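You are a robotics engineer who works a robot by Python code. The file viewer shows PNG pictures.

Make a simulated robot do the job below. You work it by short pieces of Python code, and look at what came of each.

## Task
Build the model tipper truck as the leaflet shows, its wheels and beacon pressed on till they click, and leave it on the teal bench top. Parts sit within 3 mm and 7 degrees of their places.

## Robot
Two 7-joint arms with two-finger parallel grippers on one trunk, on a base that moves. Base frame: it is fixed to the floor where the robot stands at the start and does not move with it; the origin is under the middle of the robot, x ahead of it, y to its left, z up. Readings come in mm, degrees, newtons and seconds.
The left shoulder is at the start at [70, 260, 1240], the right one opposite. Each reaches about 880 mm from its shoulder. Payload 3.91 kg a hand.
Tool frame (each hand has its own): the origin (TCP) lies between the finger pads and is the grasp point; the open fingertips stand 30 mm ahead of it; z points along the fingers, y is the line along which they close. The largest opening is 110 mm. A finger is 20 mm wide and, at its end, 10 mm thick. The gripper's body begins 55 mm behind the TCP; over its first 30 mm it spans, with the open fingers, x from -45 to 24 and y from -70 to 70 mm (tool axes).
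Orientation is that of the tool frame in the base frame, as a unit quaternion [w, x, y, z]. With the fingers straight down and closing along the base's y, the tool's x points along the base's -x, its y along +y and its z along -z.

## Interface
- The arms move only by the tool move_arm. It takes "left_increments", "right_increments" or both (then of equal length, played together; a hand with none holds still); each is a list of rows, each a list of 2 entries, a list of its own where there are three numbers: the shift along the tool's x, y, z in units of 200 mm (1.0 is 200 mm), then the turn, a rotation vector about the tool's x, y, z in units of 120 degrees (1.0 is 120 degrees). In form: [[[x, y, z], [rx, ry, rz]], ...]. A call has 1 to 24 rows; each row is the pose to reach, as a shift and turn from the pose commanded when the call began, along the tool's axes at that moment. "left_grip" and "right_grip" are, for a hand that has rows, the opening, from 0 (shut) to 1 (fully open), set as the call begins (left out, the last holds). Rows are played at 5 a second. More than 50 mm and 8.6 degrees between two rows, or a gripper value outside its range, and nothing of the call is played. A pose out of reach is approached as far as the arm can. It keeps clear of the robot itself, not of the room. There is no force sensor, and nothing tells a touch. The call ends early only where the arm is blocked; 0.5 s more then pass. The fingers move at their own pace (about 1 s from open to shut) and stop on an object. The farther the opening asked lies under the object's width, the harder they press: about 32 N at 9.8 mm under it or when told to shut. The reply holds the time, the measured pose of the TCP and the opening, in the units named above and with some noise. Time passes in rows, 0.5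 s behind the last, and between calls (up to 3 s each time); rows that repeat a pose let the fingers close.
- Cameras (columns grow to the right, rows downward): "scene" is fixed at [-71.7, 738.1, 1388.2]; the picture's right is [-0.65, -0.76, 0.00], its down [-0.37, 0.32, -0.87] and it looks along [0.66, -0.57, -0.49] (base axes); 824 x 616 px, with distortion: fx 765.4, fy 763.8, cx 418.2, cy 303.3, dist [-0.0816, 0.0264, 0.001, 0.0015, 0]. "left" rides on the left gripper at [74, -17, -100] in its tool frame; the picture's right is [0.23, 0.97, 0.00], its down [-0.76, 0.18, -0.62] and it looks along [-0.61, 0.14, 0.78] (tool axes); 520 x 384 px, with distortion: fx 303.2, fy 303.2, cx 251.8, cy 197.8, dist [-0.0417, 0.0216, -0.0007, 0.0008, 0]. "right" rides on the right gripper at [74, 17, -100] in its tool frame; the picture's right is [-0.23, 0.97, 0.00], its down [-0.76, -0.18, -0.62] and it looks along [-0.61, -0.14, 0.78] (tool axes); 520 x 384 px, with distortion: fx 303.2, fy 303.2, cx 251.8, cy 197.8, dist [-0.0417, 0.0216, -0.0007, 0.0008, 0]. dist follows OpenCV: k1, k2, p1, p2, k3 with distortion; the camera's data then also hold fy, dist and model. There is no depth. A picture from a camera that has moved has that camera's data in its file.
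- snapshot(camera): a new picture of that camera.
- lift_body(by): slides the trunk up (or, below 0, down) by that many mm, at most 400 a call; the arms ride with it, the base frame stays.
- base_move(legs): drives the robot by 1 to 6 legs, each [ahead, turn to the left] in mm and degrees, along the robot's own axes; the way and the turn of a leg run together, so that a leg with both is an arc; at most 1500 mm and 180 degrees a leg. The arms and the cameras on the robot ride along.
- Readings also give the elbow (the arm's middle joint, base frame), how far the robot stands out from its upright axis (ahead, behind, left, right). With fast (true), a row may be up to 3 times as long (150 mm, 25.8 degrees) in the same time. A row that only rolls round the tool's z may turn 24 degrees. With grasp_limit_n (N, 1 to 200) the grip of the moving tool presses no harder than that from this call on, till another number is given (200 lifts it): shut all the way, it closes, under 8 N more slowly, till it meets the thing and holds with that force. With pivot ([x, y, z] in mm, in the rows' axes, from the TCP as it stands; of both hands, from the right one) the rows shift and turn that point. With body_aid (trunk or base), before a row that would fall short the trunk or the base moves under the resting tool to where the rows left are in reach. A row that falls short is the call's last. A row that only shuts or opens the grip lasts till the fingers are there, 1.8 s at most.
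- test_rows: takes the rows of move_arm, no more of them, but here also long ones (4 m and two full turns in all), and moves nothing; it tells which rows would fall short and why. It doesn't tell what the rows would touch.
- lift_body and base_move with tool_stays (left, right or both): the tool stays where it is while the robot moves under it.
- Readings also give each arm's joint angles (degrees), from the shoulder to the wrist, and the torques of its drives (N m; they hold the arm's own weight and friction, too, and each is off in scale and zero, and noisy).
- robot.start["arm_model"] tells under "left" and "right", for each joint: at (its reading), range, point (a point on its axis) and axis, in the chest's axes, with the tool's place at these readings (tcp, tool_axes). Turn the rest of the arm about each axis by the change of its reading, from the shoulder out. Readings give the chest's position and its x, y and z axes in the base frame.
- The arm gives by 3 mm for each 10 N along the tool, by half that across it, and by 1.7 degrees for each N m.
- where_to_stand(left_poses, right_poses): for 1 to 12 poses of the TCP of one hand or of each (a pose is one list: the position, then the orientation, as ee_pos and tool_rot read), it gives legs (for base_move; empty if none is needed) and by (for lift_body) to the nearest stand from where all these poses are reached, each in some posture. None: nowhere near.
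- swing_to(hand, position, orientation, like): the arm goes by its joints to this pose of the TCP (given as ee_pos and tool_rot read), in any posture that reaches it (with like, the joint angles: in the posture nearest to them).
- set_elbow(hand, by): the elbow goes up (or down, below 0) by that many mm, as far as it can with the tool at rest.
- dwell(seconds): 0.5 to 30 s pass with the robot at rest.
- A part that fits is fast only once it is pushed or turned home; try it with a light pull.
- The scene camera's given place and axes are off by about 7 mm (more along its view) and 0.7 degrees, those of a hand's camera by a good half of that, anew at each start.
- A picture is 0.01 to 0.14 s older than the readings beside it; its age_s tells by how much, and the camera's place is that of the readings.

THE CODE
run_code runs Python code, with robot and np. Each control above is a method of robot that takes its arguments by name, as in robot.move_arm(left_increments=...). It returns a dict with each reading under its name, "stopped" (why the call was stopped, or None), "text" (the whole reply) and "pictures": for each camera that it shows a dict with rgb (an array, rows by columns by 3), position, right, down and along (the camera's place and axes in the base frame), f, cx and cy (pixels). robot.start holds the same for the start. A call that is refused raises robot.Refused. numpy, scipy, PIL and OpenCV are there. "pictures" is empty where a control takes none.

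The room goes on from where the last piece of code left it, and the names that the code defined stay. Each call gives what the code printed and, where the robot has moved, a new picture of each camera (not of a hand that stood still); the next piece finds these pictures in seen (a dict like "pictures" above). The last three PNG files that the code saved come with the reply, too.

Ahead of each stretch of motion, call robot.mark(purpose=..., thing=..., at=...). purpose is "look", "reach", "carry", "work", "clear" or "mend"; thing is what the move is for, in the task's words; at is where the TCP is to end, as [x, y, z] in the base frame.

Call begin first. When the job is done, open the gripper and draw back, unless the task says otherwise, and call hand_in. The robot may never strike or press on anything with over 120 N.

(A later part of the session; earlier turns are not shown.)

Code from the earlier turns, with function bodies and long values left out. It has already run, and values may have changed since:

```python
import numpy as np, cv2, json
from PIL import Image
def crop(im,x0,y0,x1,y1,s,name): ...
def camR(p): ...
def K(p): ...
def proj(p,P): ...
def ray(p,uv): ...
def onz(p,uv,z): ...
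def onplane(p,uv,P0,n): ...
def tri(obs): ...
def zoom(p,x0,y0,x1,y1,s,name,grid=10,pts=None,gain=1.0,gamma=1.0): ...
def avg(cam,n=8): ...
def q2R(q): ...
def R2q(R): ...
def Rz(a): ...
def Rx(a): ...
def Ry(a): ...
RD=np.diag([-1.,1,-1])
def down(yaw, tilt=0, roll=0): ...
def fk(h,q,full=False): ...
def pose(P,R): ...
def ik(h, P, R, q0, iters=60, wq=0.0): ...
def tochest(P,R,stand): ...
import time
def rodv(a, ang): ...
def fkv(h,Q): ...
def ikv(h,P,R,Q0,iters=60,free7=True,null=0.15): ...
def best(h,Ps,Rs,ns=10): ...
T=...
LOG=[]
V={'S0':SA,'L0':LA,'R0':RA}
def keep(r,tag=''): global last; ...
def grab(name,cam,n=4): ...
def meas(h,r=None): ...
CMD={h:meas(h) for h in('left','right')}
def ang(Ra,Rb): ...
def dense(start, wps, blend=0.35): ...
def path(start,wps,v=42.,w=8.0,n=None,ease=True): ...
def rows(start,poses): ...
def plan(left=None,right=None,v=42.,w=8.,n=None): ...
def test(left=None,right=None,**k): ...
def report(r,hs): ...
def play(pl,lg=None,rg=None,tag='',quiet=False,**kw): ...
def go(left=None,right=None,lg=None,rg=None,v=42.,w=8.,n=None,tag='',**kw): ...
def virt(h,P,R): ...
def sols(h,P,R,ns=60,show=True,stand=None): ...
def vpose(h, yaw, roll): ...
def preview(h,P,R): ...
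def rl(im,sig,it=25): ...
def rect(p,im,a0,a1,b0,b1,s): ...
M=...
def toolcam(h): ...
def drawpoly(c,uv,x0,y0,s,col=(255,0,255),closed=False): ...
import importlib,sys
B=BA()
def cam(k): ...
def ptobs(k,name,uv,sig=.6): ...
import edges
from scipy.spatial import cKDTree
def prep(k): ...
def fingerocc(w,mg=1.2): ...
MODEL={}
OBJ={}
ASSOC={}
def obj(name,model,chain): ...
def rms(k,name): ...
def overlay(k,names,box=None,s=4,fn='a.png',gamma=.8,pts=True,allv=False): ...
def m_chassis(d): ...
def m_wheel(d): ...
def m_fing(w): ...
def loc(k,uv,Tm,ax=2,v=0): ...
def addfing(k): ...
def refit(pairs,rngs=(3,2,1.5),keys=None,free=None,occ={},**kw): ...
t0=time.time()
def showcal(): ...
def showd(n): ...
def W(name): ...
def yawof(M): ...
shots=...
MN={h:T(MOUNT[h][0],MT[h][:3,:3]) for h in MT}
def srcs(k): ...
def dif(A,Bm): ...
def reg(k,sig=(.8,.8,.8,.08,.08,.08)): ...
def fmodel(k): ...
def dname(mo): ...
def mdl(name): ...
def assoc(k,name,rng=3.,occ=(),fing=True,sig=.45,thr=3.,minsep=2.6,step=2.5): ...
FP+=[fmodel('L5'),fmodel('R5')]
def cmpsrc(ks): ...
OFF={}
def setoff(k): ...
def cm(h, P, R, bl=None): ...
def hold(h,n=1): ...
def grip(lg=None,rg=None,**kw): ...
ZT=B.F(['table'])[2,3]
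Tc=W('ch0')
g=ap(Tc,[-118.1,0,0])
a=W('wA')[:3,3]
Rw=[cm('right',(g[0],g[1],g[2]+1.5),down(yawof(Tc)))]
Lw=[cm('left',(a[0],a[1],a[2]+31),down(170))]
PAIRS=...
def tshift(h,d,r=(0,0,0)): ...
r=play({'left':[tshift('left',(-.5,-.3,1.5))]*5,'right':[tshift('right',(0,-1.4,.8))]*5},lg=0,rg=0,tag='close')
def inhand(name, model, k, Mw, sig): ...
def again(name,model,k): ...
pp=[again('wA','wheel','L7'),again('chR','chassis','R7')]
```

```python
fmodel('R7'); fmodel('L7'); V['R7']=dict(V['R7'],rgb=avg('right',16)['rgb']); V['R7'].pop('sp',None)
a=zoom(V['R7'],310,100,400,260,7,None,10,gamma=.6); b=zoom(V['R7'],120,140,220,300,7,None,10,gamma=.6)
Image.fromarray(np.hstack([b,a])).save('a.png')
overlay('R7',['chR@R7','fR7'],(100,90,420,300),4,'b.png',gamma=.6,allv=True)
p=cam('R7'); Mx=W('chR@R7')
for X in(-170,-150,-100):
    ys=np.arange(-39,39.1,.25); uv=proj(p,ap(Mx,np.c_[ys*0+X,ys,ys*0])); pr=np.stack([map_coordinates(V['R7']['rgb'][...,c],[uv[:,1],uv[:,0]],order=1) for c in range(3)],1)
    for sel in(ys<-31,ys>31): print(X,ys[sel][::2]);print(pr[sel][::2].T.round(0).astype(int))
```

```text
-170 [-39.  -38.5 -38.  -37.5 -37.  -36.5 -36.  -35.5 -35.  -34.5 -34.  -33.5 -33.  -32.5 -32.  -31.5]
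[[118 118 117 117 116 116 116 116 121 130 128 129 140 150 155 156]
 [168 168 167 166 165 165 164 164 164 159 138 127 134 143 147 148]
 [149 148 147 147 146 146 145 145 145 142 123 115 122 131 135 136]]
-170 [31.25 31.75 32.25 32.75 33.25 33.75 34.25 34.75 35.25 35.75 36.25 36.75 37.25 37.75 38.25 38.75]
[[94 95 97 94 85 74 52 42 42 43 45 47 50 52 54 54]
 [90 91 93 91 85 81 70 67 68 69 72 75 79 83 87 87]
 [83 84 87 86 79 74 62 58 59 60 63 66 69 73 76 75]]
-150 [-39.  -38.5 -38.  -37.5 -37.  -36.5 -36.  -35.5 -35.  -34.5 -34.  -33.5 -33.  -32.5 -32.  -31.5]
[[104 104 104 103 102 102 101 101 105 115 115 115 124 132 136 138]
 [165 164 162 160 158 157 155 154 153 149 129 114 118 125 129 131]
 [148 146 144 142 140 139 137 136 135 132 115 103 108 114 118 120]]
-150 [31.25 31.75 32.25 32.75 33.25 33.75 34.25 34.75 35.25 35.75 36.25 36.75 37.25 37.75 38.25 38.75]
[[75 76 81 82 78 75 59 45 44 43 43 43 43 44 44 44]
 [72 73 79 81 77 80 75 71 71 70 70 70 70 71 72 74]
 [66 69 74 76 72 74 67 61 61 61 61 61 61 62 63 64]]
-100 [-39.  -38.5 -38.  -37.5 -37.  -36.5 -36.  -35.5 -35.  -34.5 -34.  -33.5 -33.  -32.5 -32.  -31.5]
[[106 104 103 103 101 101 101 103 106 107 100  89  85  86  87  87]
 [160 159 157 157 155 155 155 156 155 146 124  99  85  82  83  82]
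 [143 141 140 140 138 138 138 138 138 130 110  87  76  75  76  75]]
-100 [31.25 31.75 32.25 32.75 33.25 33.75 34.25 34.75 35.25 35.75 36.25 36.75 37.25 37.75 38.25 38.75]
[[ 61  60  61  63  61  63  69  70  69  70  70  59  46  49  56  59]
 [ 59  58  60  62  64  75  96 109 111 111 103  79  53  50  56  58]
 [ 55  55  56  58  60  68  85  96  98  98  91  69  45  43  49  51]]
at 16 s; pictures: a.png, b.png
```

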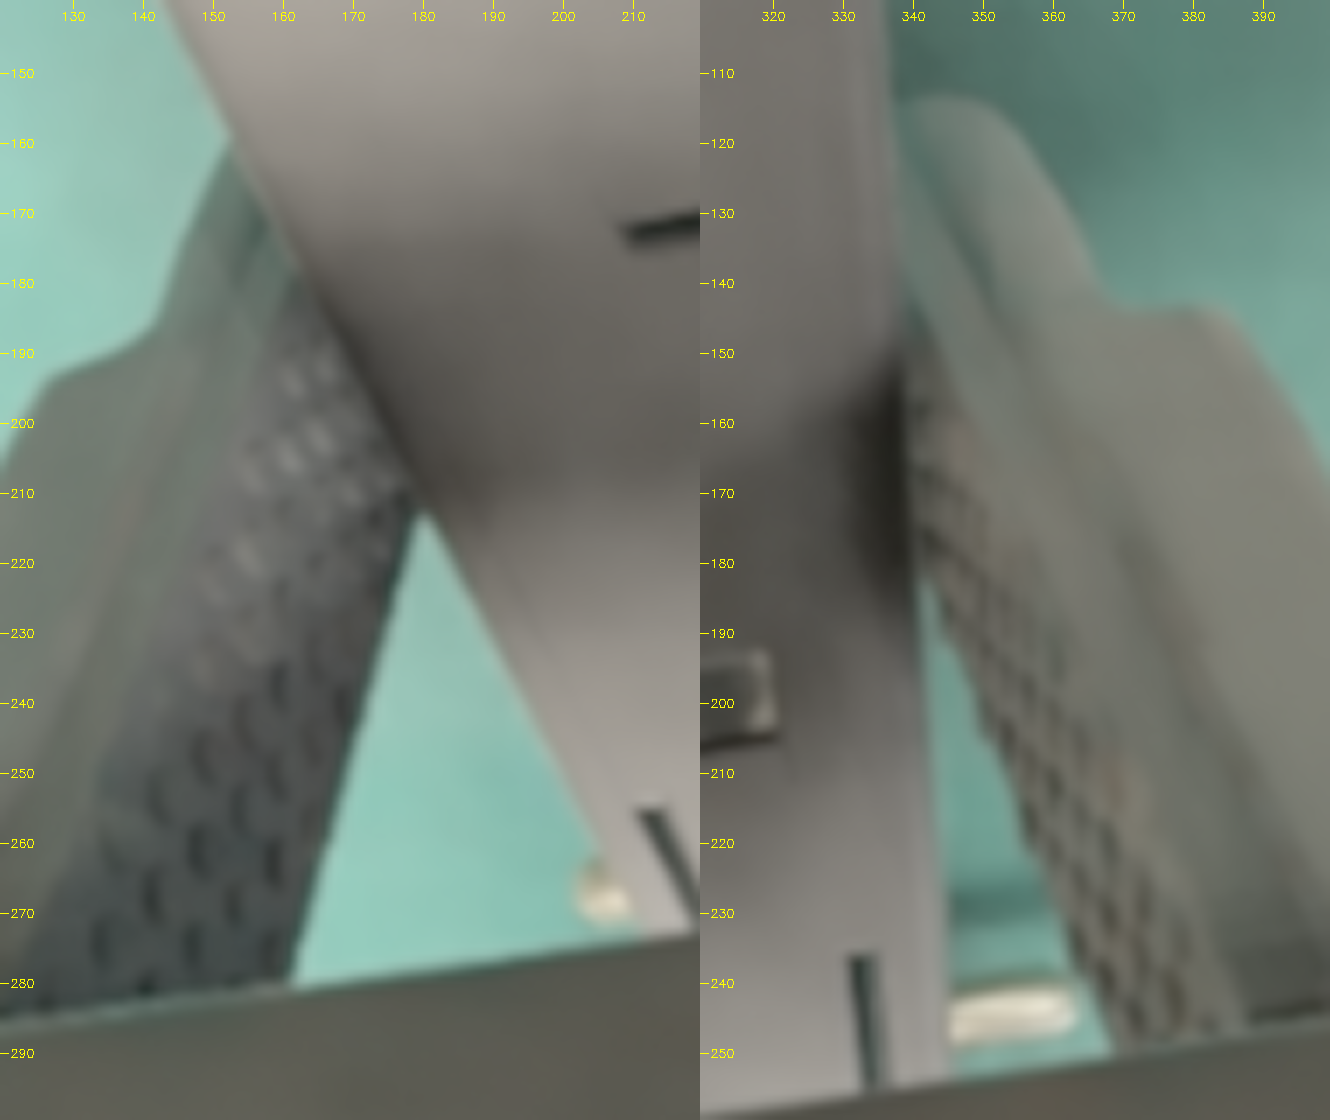

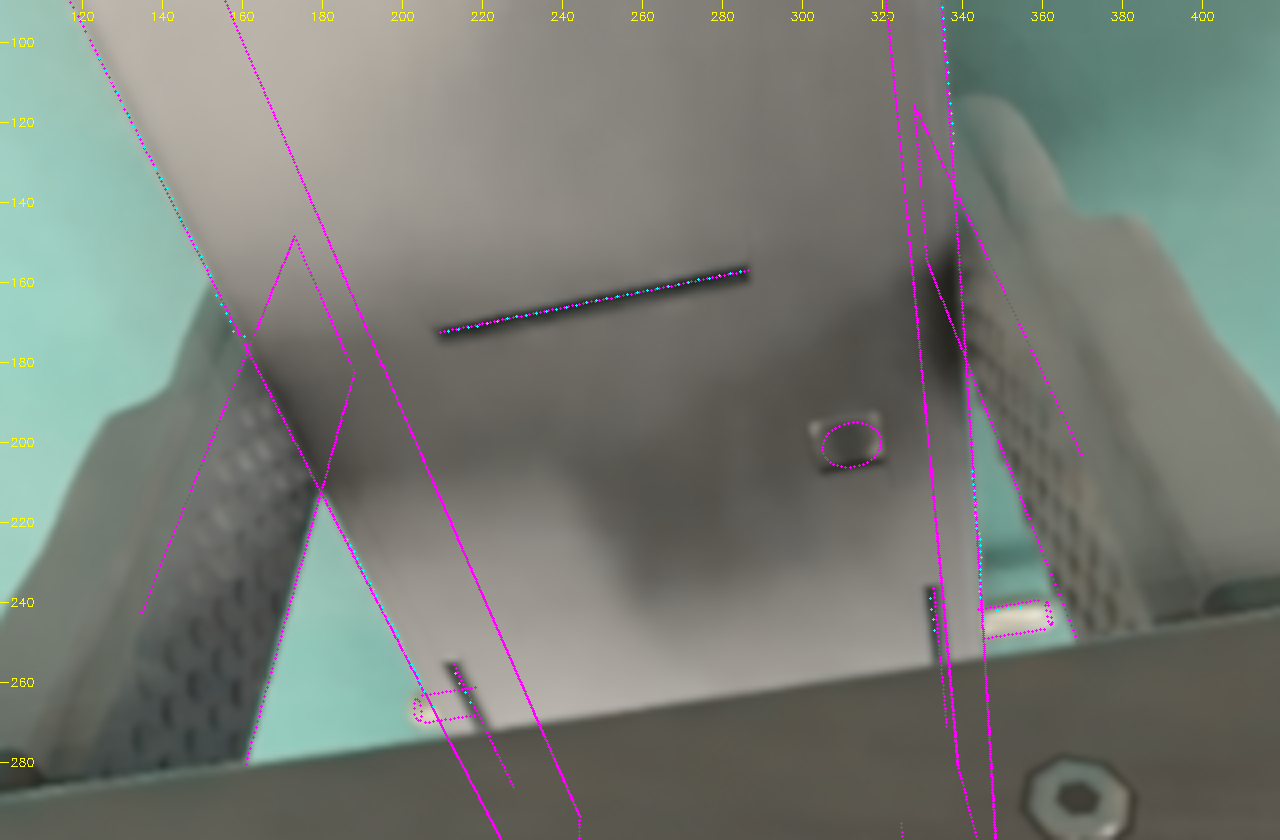

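```python
def boxpts(lo,hi,st=8):
    ax=[np.linspace(a,b,max(2,int((b-a)/st)+1)) for a,b in zip(lo,hi)]; G=np.stack(np.meshgrid(*ax,indexing='ij'),-1).reshape(-1,3)
    return G[((G==np.array(lo))|(G==np.array(hi))).any(1)]
def handpts(h,w):
    cy=17 if h=='right' else -17; P=[boxpts([-45,-70,-85],[24,70,-55]),boxpts([-50,-55,-135],[45,55,-85]),boxpts([-50,-50,-250],[50,50,-135],12),boxpts([45,cy-24,-135],[102,cy+24,-88])]
    for s in(1,-1):
        P+=[boxpts([-10,min(s*w/2,s*(w/2+11)),5],[10,max(s*w/2,s*(w/2+11)),30],4),boxpts([-11,min(s*w/2,s*(w/2+18)),-55],[11,max(s*w/2,s*(w/2+18)),5],5)]
    return np.vstack(P)
CHP=np.vstack([boxpts([-240,-34,-31],[0,34,0],6),boxpts([-240,-40,0],[-213,36,19],6)]+[boxpts([-a-3,-47,-23],[-a+3,47,-17],5) for a in(48.6,187.6)])
WHP=np.array([[25*np.cos(t),25*np.sin(t),z] for t in np.linspace(0,6.28,30) for z in(0,7,14)])
def clear(pl,wl,wr,heldL=None,heldR=None,static=None):
    n=len(next(iter(pl.values()))); out=[]
    for i in range(n):
        C={}
        for h,w,held in(('left',wl,heldL),('right',wr,heldR)):
            p=handpts(h,w); p=p if held is None else np.vstack([p,held]); C[h]=ap(T(*(pl[h][i] if h in pl else CMD[h])),p)
        d=cKDTree(C['left']).query(C['right'])[0].min(); o=[d]+[C[h][:,2].min()-ZT for h in C]
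        if static is not None: o+=[cKDTree(static).query(C[h])[0].min() for h in C]
        out.append(o)
    print('LR gap / height L / height R / static L,R'); print(np.array(out).T.round(0).astype(int))
setoff_=lambda k:setoff(k)
print(setoff('L6'),setoff('R6'))
HC=B.F(['h_chR']); HW=B.F(['h_wA'])
PR,RR=np.array([700,-125,958.]),vpose('right',180,45); Tch=T(PR,RR)@HC; dc=B.d('d_chassis')
def stubtip(Tch,ax,side): dc=B.d('d_chassis'); return ap(Tch,[-dc[ax],side*(dc['W']/2+dc['sl']),-dc['az']])
RL=vpose('left',180,-45); tip=stubtip(Tch,'af',-1); PL=tip-RL@(HW[:3,3]+[0,0,76]); print(tip,PL)
P0,R0_=CMD['right']; P1,R1_=CMD['left']
Rw=[(P0+[0,0,45],R0_,25),cm('right',PR,RR)]; Lw=[(P1+[10,5,70],R1_,35),cm('left',PL,RL)]
pl=plan(Lw,Rw,v=30,w=7.5); clear(pl,50,70,ap(HW,WHP),ap(HC,CHP))
r=test(Lw,Rw,v=30,w=7.5)
for ax in('af','ar'): sols('left',stubtip(Tch,ax,-1)-RL@[0,0,10],RL)
```

```text
[ 2.59  0.46  1.64  0.16 -0.13 -0.15] [-1.26 -0.67 -0.23  0.01 -0.01 -0.07]
[631.66 -75.83 974.37] [ 631.81    0.31 1050.61]
LR gap / height L / height R / static L,R
[[ 78  73  78  88  86  77  65  52  43  44  51  61  66  70  69]
 [  7  25  43  59  72  81  87  93 100 107 114 121 129 137 140]
 [ 15  34  34  32  30  27  26  26  27  29  31  35  40  42  42]]
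15 rows: every row is in reach
     [ 64.  19. -83. 111. -49. -18. -16.] m 33 elbow [ 623.  354. 1150.]
     [ 70.  14. -83.  81. -49.   3. -30.] m 35 elbow [ 646.  320. 1187.]
at 16 s; pictures: scene
```

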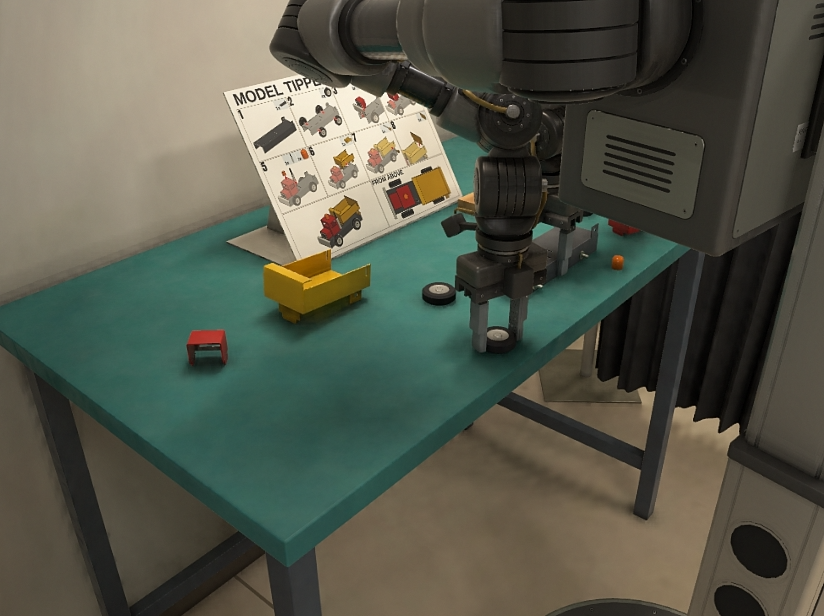

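```python
Rw=[(P0+[0,0,62],R0_,25),cm('right',PR,RR)]
robot.mark(purpose='carry',thing='first wheel to the front right axle of the chassis',at=(tip-RL@[0,0,20]).tolist())
go(Lw,Rw,v=30,w=7.5,tag='toV'); shots(8,na=10)
pp=[again('wA','wheel','L8'),again('chR','chassis','R8')]
overlay('R8',['chR@R8'],(0,0,520,300),3,'a.png',pts=False); overlay('L8',['wA@L8','chR@R8'],(0,0,520,300),3,'b.png',pts=False,gamma=.6)
```

```text
left pos [ 630.5   -0.7 1047.9] err(tool) [ 1.28 -0.36  1.14] rot [-0.01 -0.09 -0.21] grip 0.0 q [85.3, 29.6, -100.5, 123.7, -35.7, -10.0, -4.5]
right pos [ 699.4 -124.4  958.7] err(tool) [-1.86 -0.28 -0.38] rot [0.04 0.42 0.02] grip 69.3 q [77.4, 43.1, -104.9, 106.5, -30.7, 7.4, -31.0]
t 19.9 stopped None chest [222.6, -0.5, 1309.2]
at 20 s; pictures: scene, right, left, a.png, b.png
```

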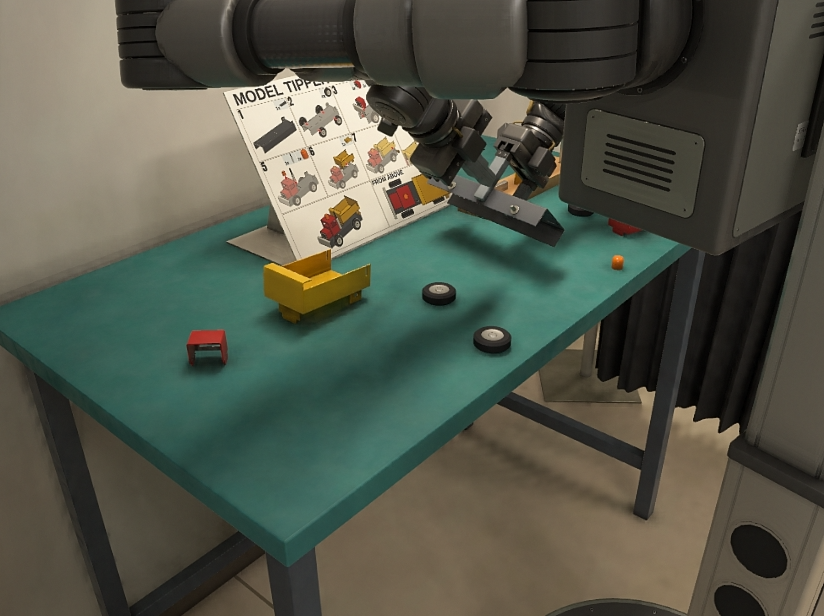

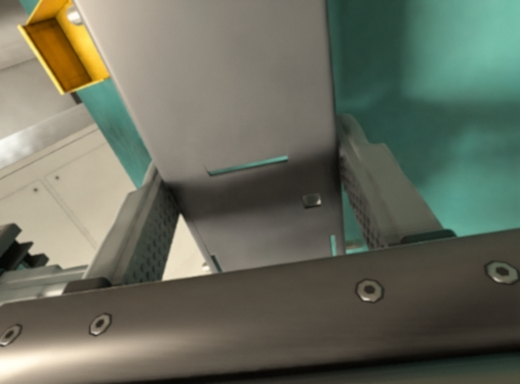

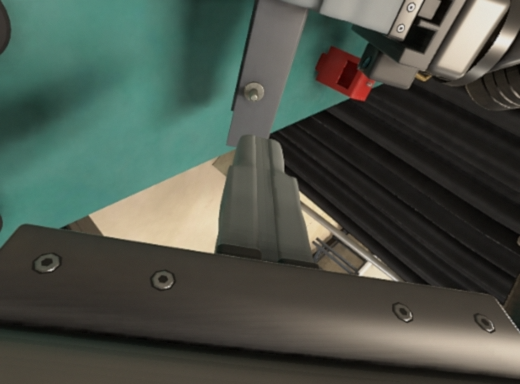

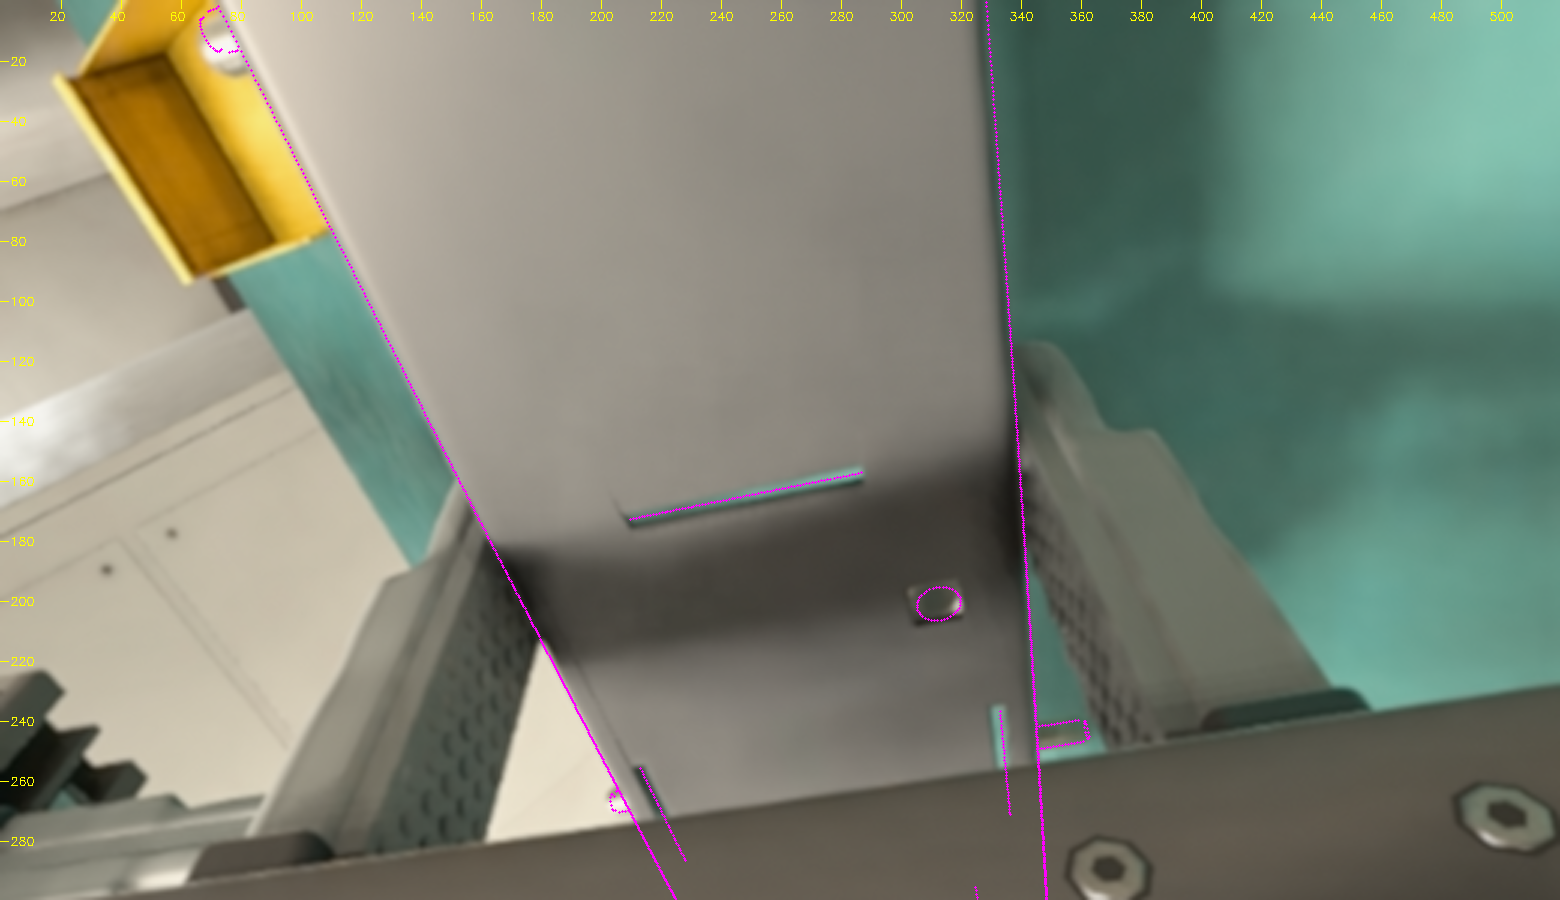

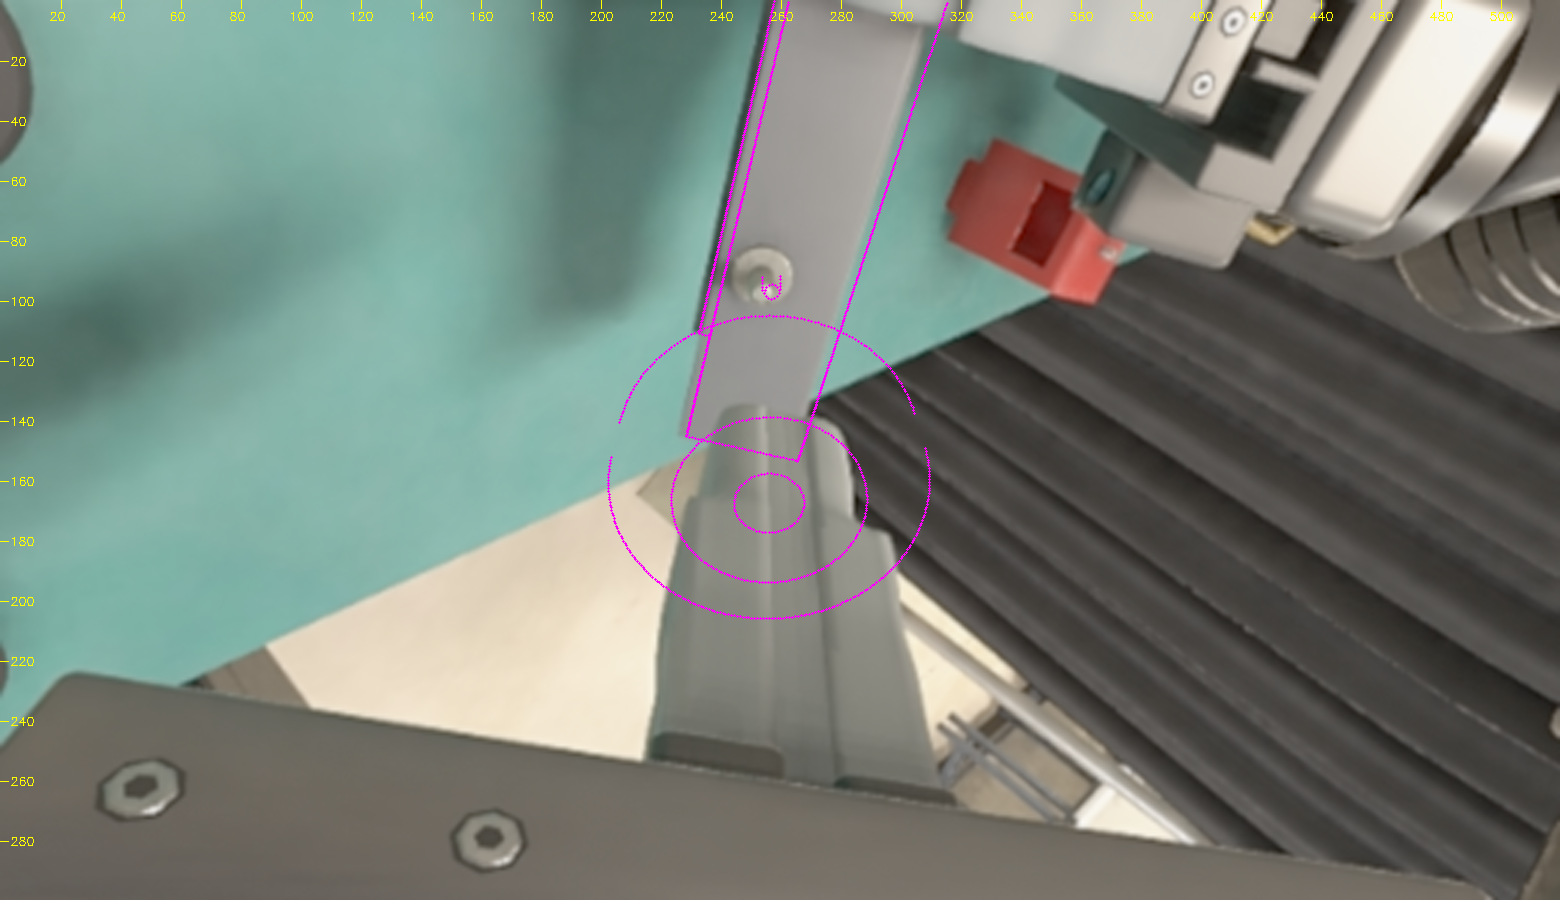

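```python
B.frame('wA2',B.F(['wA']),[8,8,0,0,0,0]); obj('wA2','wheel',['table','wA2'])
X=onz(cam('S8'),(492,335.5),ZT+14.7); B.x['wA2'][:2]=X[:2]-W('wA')[:2,3]
refit([('S8','wA2')],(2,1.5),keys=[('e','S8','wA2')],free=['wA2']); print('moved',B.x['wA2'],rms('S8','wA2'))
for t,r_ in LOG[-3:]: print(t,r_['left_joint torques'],r_['left_grip_width'],r_['clock'])
print(last['text'])
zoom(V['L8'],210,0,330,160,8,'a.png',10,gamma=.7); zoom(V['S8'],400,120,600,260,7,'b.png',10,gamma=.7); zoom(V['L7'],190,95,330,215,9,'c.png',10,gamma=.45)
```

```text
moved [4.96 4.09 0.   0.   0.   0.  ] (54, 0.25)
down [12.11, -0.06, 4.06, 2.39, -0.14, -0.29, 0.13] 72.1 15.3
close [12.12, 0.26, 3.83, 1.99, -0.08, -0.17, 0.07] 48.3 16.4
toV [13.42, 1.59, 6.15, 1.16, 1.6, -0.25, -0.04] 0.0 19.9
clock: 19.9
left_ee_pos: [630.5, -0.7, 1047.9]
left_tool_rot: [0.384, 0.923, 0.003, -0.002]
left_grip_width: 0.0
left_joint angles: [85.3, 29.6, -100.5, 123.7, -35.7, -10.0, -4.5]
left_joint torques: [13.42, 1.59, 6.15, 1.16, 1.6, -0.25, -0.04]
left_elbow: [634.2, 422.3, 1275.3]
right_ee_pos: [699.4, -124.4, 958.7]
right_tool_rot: [-0.383, 0.924, -0.001, 0.003]
right_grip_width: 69.3
right_joint angles: [77.4, 43.1, -104.9, 106.5, -30.7, 7.4, -31.0]
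right_joint torques: [19.58, 1.68, 10.01, 0.47, 1.57, 0.34, -0.02]
right_elbow: [581.5, -497.3, 1238.7]
left joints allow a turn about the tool's z of: [170.0, -180.0]
right joints allow a turn about the tool's z of: [210.0, -150.0]
trunk travel left (down, up): [-820.0, 120.0]
robot x, y, heading: [219.5, -1.0, -0.3]
stands out: [578.0, 284.0, 488.0, 571.0]
chest position: [222.6, -0.5, 1309.2]
chest axes: [[1.0, -0.0016, -0.0001], [0.0016, 1.0, 0.0002], [0.0001, -0.0002, 1.0]]
at 20 s; pictures: a.png, b.png, c.png
```

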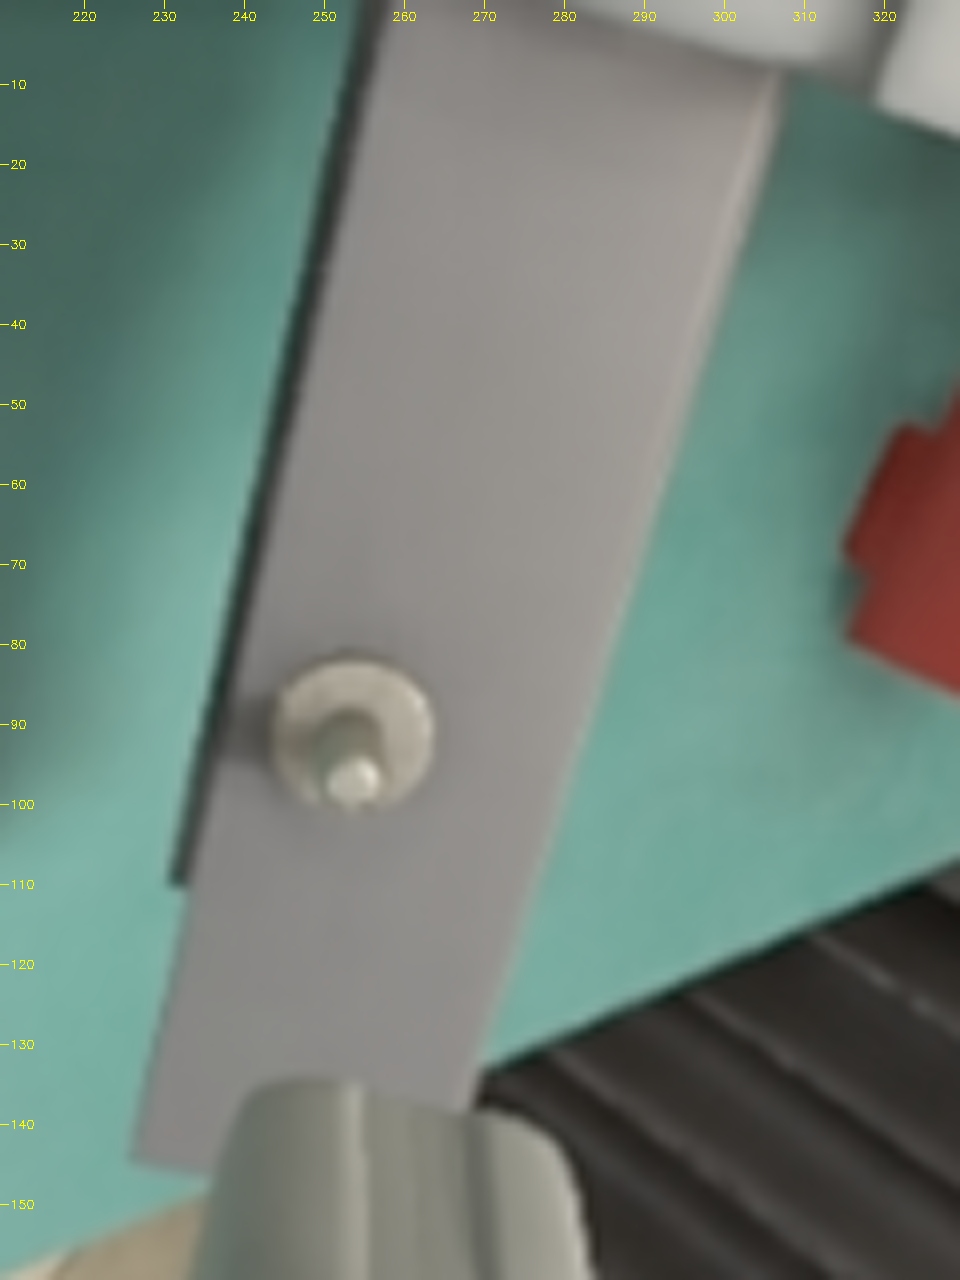

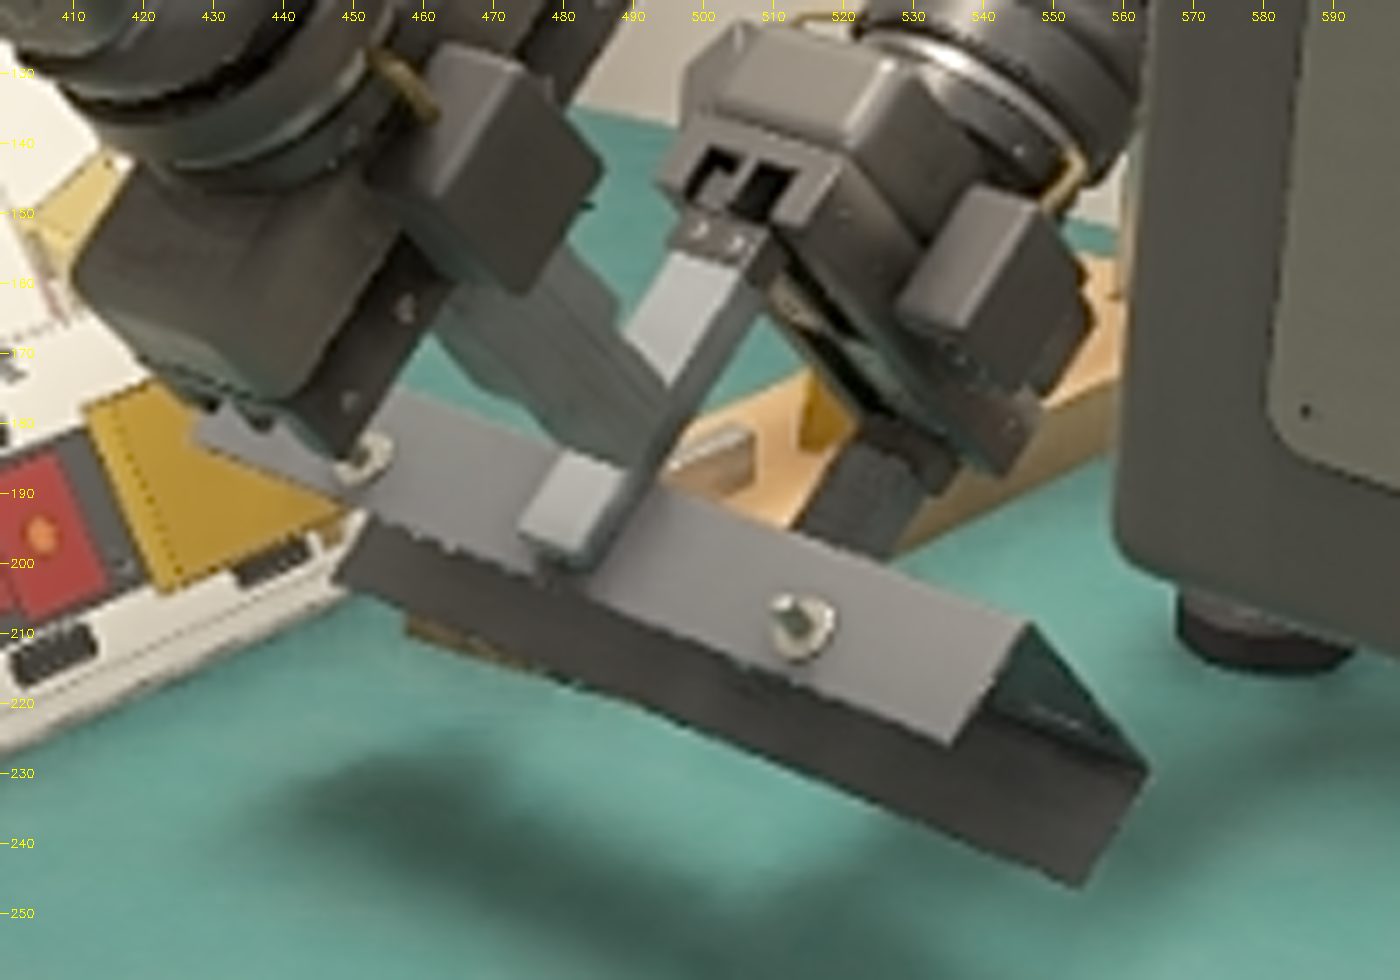

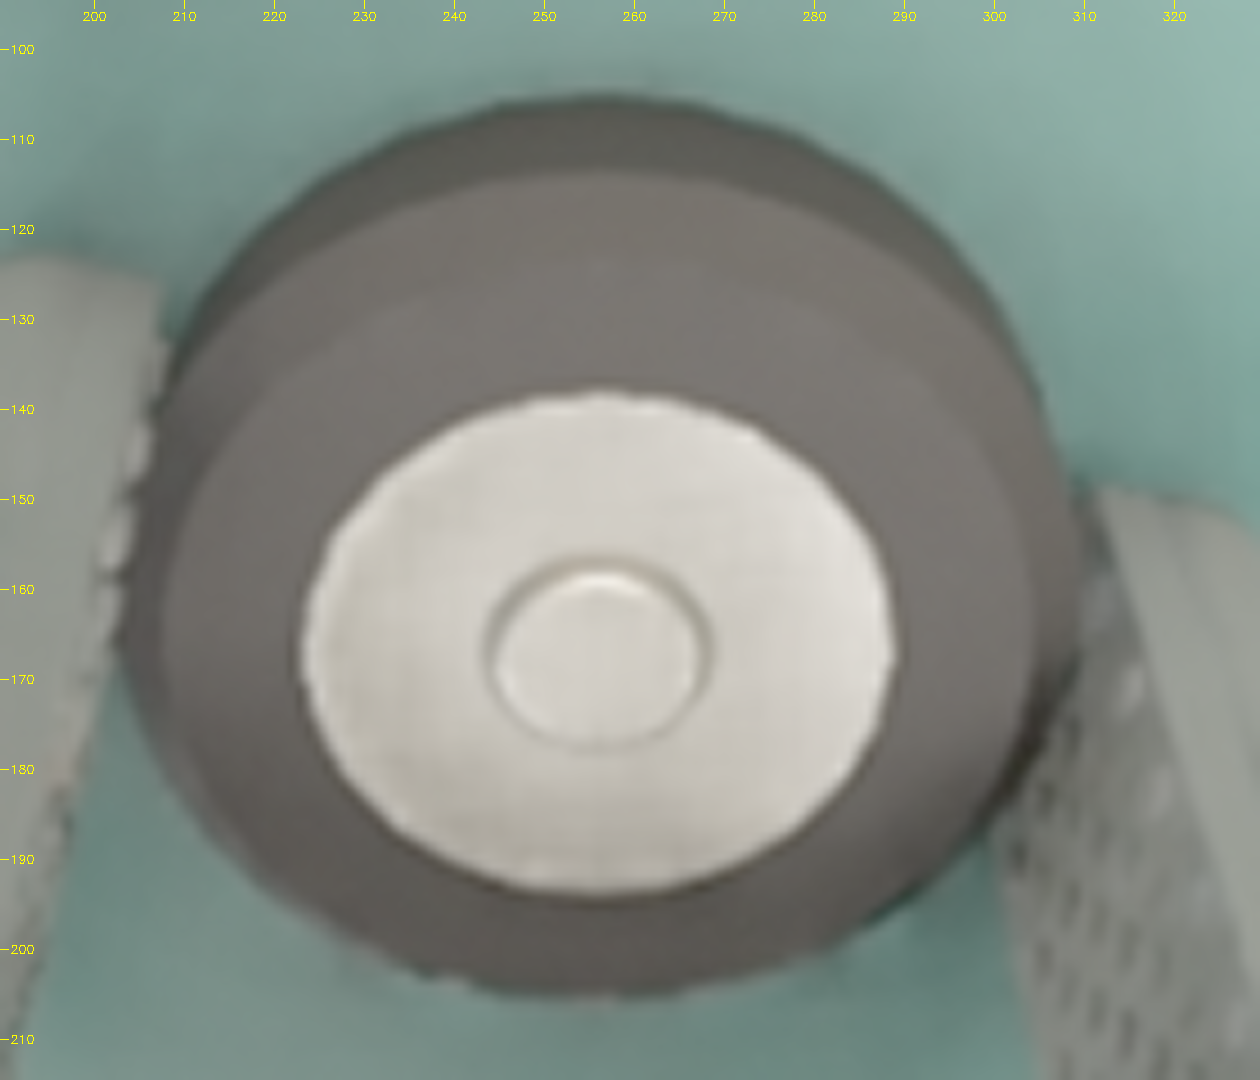

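```python
s=open('edges.py').read()
s=s.replace("""    def solid(s,a,b,ax,r):""","""    def bend(s,a,b,ax,r,mid,k='e',w=1.):
        s.Y.append((np.array(a,float),np.array(b,float),ax,r,k,w,np.array(mid,float)/np.linalg.norm(mid)))
    def solid(s,a,b,ax,r):""")
s=s.replace("""    for i,(A,Bb,ax,r,k,w) in enumerate(m.Y):
""","""    for i,(A,Bb,ax,r,k,w,*mid) in enumerate(m.Y):
""")
s=s.replace("""        if rho>r*1.05 and t is not None:
""","""        if mid and t is not None:
            an=[np.arctan2(y,x)+sg*np.arccos(r/rho) for sg in(1,-1)]; good=[a for a in an if rad(ax,a)@mid[0]>.707]
            for a in good: push(('Y',i,t,a),k,w)
            if not good and d@mid[0]>0: push(('Y',i,t,np.arctan2(mid[0][(ax+2)%3],mid[0][(ax+1)%3])),k,w*.35)
        elif rho>r*1.05 and t is not None:
""")
s=s.replace("""    sc=np.where((kinds=='d')[:,None],rd,""","""    lr=pr[...,0]; rr=(lr[:,:-16]+lr[:,16:]+lr[:,2:-14]+lr[:,14:-2])/4-lr[:,8:-8]
    rc=np.linalg.norm((pr[:,:-16]+pr[:,16:])/2-pr[:,8:-8],axis=2)/np.sqrt(3)-.5*np.linalg.norm(pr[:,:-16]-pr[:,16:],axis=2)/np.sqrt(3)
    rd=np.where((kinds=='r')[:,None],rr,np.where((kinds=='c')[:,None],rc,rd))
    sc=np.where(np.isin(kinds,['d','r','c'])[:,None],rd,""")
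open('edges.py','w').write(s); importlib.reload(edges); from edges import *
def m_chassis(d):
    m=M(); L,w,H,rb=d['L'],d['W']/2,d['H'],d['rb']; lw,lh=d['lw'],d['lh']; c=rb*.62
    m.face([(0,w-c,0),(0,-w+c,0),(-L,-w+c,0),(-L,w-c,0)]); m.line((0,w-rb,0),(0,-w+rb,0),w=.7); m.line((-L,w-rb,0),(-L,-w+rb,0),w=.7)
    for s in(1,-1):
        y=s*w; m.face([(0,y,-c),(0,y,-H),(-L,y,-H),(-L,y,-c)]); m.face([(0,y,-c),(0,y-s*c,0),(-L,y-s*c,0),(-L,y,-c)]); m.face([(-L,y,-c),(-L,y,lh),(-L+lw,y,lh),(-L+lw,y,-c)])
        m.bend((0,s*(w-rb),-rb),(-L+lw+1,s*(w-rb),-rb),0,rb,(0,s,1)); m.line((0,y,-rb),(0,y,-H),w=.7); m.line((0,y,-H),(-L,y,-H),w=.5); m.poly([(-L,y,-H),(-L,y,lh),(-L+lw,y,lh),(-L+lw,y,0)],closed=False,face=False,w=.6)
        for ax in(d['af'],d['ar']):
            z=-d['az']; m.cyl((-ax,s*(w+d['kt']+.5),z),(-ax,s*(w+d['sl']-1),z),1,d['sr'],w=.35); m.circ((-ax,s*(w+d['sl']),z),1,d['sr']*.75,'x')
            m.circ((-ax,s*(w+d['kt']),z),1,d['kr'],sel='far',w=1.3); m.circ((-ax,s*(w+d['kt']*.5),z),1,d['kr'],sel='near',w=.6)
        m.line((-d['n0'],s*d['ny'],0),(-d['n1'],s*d['ny'],0),'r',.6); m.line((-d['c0'],s*d['cy'],0),(-d['c1'],s*d['cy'],0),'r',.6)
        m.circ((-d['hx'],y,d['hz']),1,2.5,'x')
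    m.line((-d['bx'],d['bh'],0),(-d['bx'],-d['bh'],0),'r',.6); m.line((-d['tx'],d['th'],0),(-d['tx'],-d['th'],0),'r',.6); m.circ((-d['ex'],d['ey'],0),2,3,'x')
    return m
MODEL['chassis']=m_chassis
old=B.d('d_chassis')
for k in[k for k in B.obs if k[0]=='e' and OBJ[k[2]][0]=='chassis']: B.obs.pop(k)
B.dims('d_chassis',dict(L=(240,2),W=(70.6,.7),H=(31.5,1.5),rb=(1.8,.7),lw=(27,3),lh=(18.4,3),af=(48.6,2),ar=(187.3,2),az=(20.5,2),sl=(12,0),sr=(2.5,.3),kt=(2,.7),kr=(7,1),n0=(13,0),n1=(33.5,0),ny=(21.3,1),c0=(54,0),c1=(80,0),cy=(28.9,1),bx=(4.7,1),bh=(18.5,0),tx=(126.7,2),th=(15,0),ex=(103.5,0),ey=(21.7,0),hx=(226,0),hz=(11,0)))
V['L8']['ex']=[[(255,0),(330,0),(330,22),(305,12)]]; V['S8']['ex']=[[(400,100),(560,100),(560,200),(497,190),(485,204),(470,200),(455,186),(440,186),(430,180),(400,180)]]
for k in('L8','S8'): V[k].pop('sp',None)
obj('chR@R8','chassis',['v_R8','h_chR'])
P8=[('L8','chR@R8'),('S8','chR@R8'),('R8','chR@R8')]
refit(P8[:1],(5,3,2),keys=[('e',)+P8[0]],free=['v_L8','v_R8']); refit(P8[1:2],(4,2),keys=[('e',)+p for p in P8[:2]],free=['v_L8','v_R8'])
PAIRS+=P8+[('R7','chR@R7'),('L7','wA@L7')]
t0=time.time(); refit(PAIRS+FP,(2,1.5)); print(time.time()-t0); showcal(); [showd(n) for n in('d_chassis','d_wheel','d_fing')]; print(B.x['h_chR'],[rms(*p) for p in PAIRS if OBJ[p[1]][0]=='chassis']); cmpsrc(['L8','R8'])
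overlay('L8',['chR@R8'],(210,0,330,160),8,'a.png'); overlay('S8',['chR@R8'],(400,150,600,260),7,'b.png'); overlay('R5',['ch0'],(100,0,400,280),4,'c.png')
```

```text
Traceback (most recent call last):
  File "code34", line 20, in <module>
    open('edges.py','w').write(s); importlib.reload(edges); from edges import *
                                   ~~~~~~~~~~~~~~~~^^^^^^^
ImportError: module edges not in sys.modules
at 20 s; pictures: none, as the robot has not moved
```

```python
exec(open('edges.py').read().replace('from ba import *',''))
def m_chassis(d):
    m=M(); L,w,H,rb=d['L'],d['W']/2,d['H'],d['rb']; lw,lh=d['lw'],d['lh']; c=rb*.62
    m.face([(0,w-c,0),(0,-w+c,0),(-L,-w+c,0),(-L,w-c,0)]); m.line((0,w-rb,0),(0,-w+rb,0),w=.7); m.line((-L,w-rb,0),(-L,-w+rb,0),w=.7)
    for s in(1,-1):
        y=s*w; m.face([(0,y,-c),(0,y,-H),(-L,y,-H),(-L,y,-c)]); m.face([(0,y,-c),(0,y-s*c,0),(-L,y-s*c,0),(-L,y,-c)]); m.face([(-L,y,-c),(-L,y,lh),(-L+lw,y,lh),(-L+lw,y,-c)])
        m.bend((0,s*(w-rb),-rb),(-L+lw+1,s*(w-rb),-rb),0,rb,(0,s,1)); m.line((0,y,-rb),(0,y,-H),w=.7); m.line((0,y,-H),(-L,y,-H),w=.5); m.poly([(-L,y,-H),(-L,y,lh),(-L+lw,y,lh),(-L+lw,y,0)],closed=False,face=False,w=.6)
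        for ax in(d['af'],d['ar']):
            z=-d['az']; m.cyl((-ax,s*(w+d['kt']+.5),z),(-ax,s*(w+d['sl']-1),z),1,d['sr'],w=.35); m.circ((-ax,s*(w+d['sl']),z),1,d['sr']*.75,'x')
            m.circ((-ax,s*(w+d['kt']),z),1,d['kr'],sel='far',w=1.3); m.circ((-ax,s*(w+d['kt']*.5),z),1,d['kr'],sel='near',w=.6)
        m.line((-d['n0'],s*d['ny'],0),(-d['n1'],s*d['ny'],0),'r',.6); m.line((-d['c0'],s*d['cy'],0),(-d['c1'],s*d['cy'],0),'r',.6)
        m.circ((-d['hx'],y,d['hz']),1,2.5,'x')
    m.line((-d['bx'],d['bh'],0),(-d['bx'],-d['bh'],0),'r',.6); m.line((-d['tx'],d['th'],0),(-d['tx'],-d['th'],0),'r',.6); m.circ((-d['ex'],d['ey'],0),2,3,'x')
    return m
MODEL['chassis']=m_chassis
for k in[k for k in B.obs if k[0]=='e' and OBJ[k[2]][0]=='chassis']: B.obs.pop(k)
B.dims('d_chassis',dict(L=(240,2),W=(70.6,.7),H=(31.5,1.5),rb=(1.8,.7),lw=(27,3),lh=(18.4,3),af=(48.6,2),ar=(187.3,2),az=(20.5,2),sl=(12,0),sr=(2.5,.3),kt=(2,.7),kr=(7,1),n0=(13,0),n1=(33.5,0),ny=(21.3,1),c0=(54,0),c1=(80,0),cy=(28.9,1),bx=(4.7,1),bh=(18.5,0),tx=(126.7,2),th=(15,0),ex=(103.5,0),ey=(21.7,0),hx=(226,0),hz=(11,0)))
V['L8']['ex']=[[(255,0),(330,0),(330,22),(305,12)]]; V['S8']['ex']=[[(400,100),(560,100),(560,200),(497,190),(485,204),(470,200),(455,186),(440,186),(430,180),(400,180)]]
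for k in('L8','S8'): V[k].pop('sp',None)
obj('chR@R8','chassis',['v_R8','h_chR'])
P8=[('L8','chR@R8'),('S8','chR@R8'),('R8','chR@R8')]
refit(P8[:1],(5,3,2),keys=[('e',)+P8[0]],free=['v_L8','v_R8']); refit(P8[1:2],(4,2),keys=[('e',)+p for p in P8[:2]],free=['v_L8','v_R8'])
PAIRS+=P8+[('R7','chR@R7'),('L7','wA@L7')]
t0=time.time(); refit(PAIRS+FP,(2,1.5)); print(time.time()-t0); showcal(); [showd(n) for n in('d_chassis','d_wheel','d_fing')]; print(B.x['h_chR'],[rms(*p) for p in PAIRS if OBJ[p[1]][0]=='chassis']); cmpsrc(['L8','R8'])
overlay('L8',['chR@R8'],(210,0,330,160),8,'a.png'); overlay('S8',['chR@R8'],(400,150,600,260),7,'b.png'); overlay('R5',['ch0'],(100,0,400,280),4,'c.png')
```

```text
7.747070550918579
m_left [-3.   -0.78  0.41 -0.17  0.34 -0.04] [0.23 0.54 0.57 0.09 0.08 0.04]
m_right [-0.12 -0.79  7.06 -0.26 -0.03 -0.04] [0.19 0.5  0.56 0.07 0.07 0.04]
m_scene [  5.61  -4.41 -11.55   0.3    0.41   0.35] [1.41 1.34 2.15 0.07 0.07 0.07]
table [ 0.    0.   -2.02 -0.01 -0.    0.  ] [0.   0.   0.73 0.03 0.03 0.  ]
d_chassis {'L': '239.94(0.43)', 'W': '69.98(0.21)', 'H': '31.69(0.15)', 'rb': '3.00(0.36)', 'lw': '27.05(0.70)', 'lh': '16.59(0.77)', 'af': '48.12(0.34)', 'ar': '187.66(0.38)', 'az': '20.64(0.16)', 'sr': '2.09(0.15)', 'kt': '2.66(0.20)', 'kr': '6.80(0.09)', 'ny': '21.16(0.13)', 'cy': '28.93(0.08)', 'bx': '4.69(0.29)', 'tx': '126.83(0.30)'}
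d_wheel {'R': '24.79(0.06)', 'c': '1.77(0.12)', 'hz': '14.70(0.10)', 'hr': '14.89(0.03)', 'cz': '14.46(0.15)', 'cr': '5.47(0.05)'}
d_fing {'g': '0.86(0.12)', 'x': '9.68(0.32)', 'z': '29.97(0.70)'}
[-1.48  0.79 -1.64  0.23  0.02  0.42] [(126, 0.46), (174, 0.25), (200, 0.22), (53, 0.28), (91, 0.21), (147, 0.32), (225, 0.17), (194, 0.24), (272, 0.16), (111, 0.23), (132, 0.5), (166, 0.41)]
L8 rd[-0.51  0.3  -0.33 -0.02 -0.05 -0.  ] cam[ 0.62  0.71 -0.17  0.01  0.03  0.01] fk[-0.02  0.75  0.64] cmd[-1.78  0.85  0.73 -0.   -0.27 -0.09]
R8 rd[-1.42 -0.16 -0.41  0.   -0.03 -0.1 ] cam[ 0.41 -0.85  0.61  0.   -0.01  0.02] fk[-0.37 -1.08 -0.51] cmd[ 0.44 -0.09 -0.88 -0.04  0.26  0.21]
at 20 s; pictures: a.png, b.png, c.png
```

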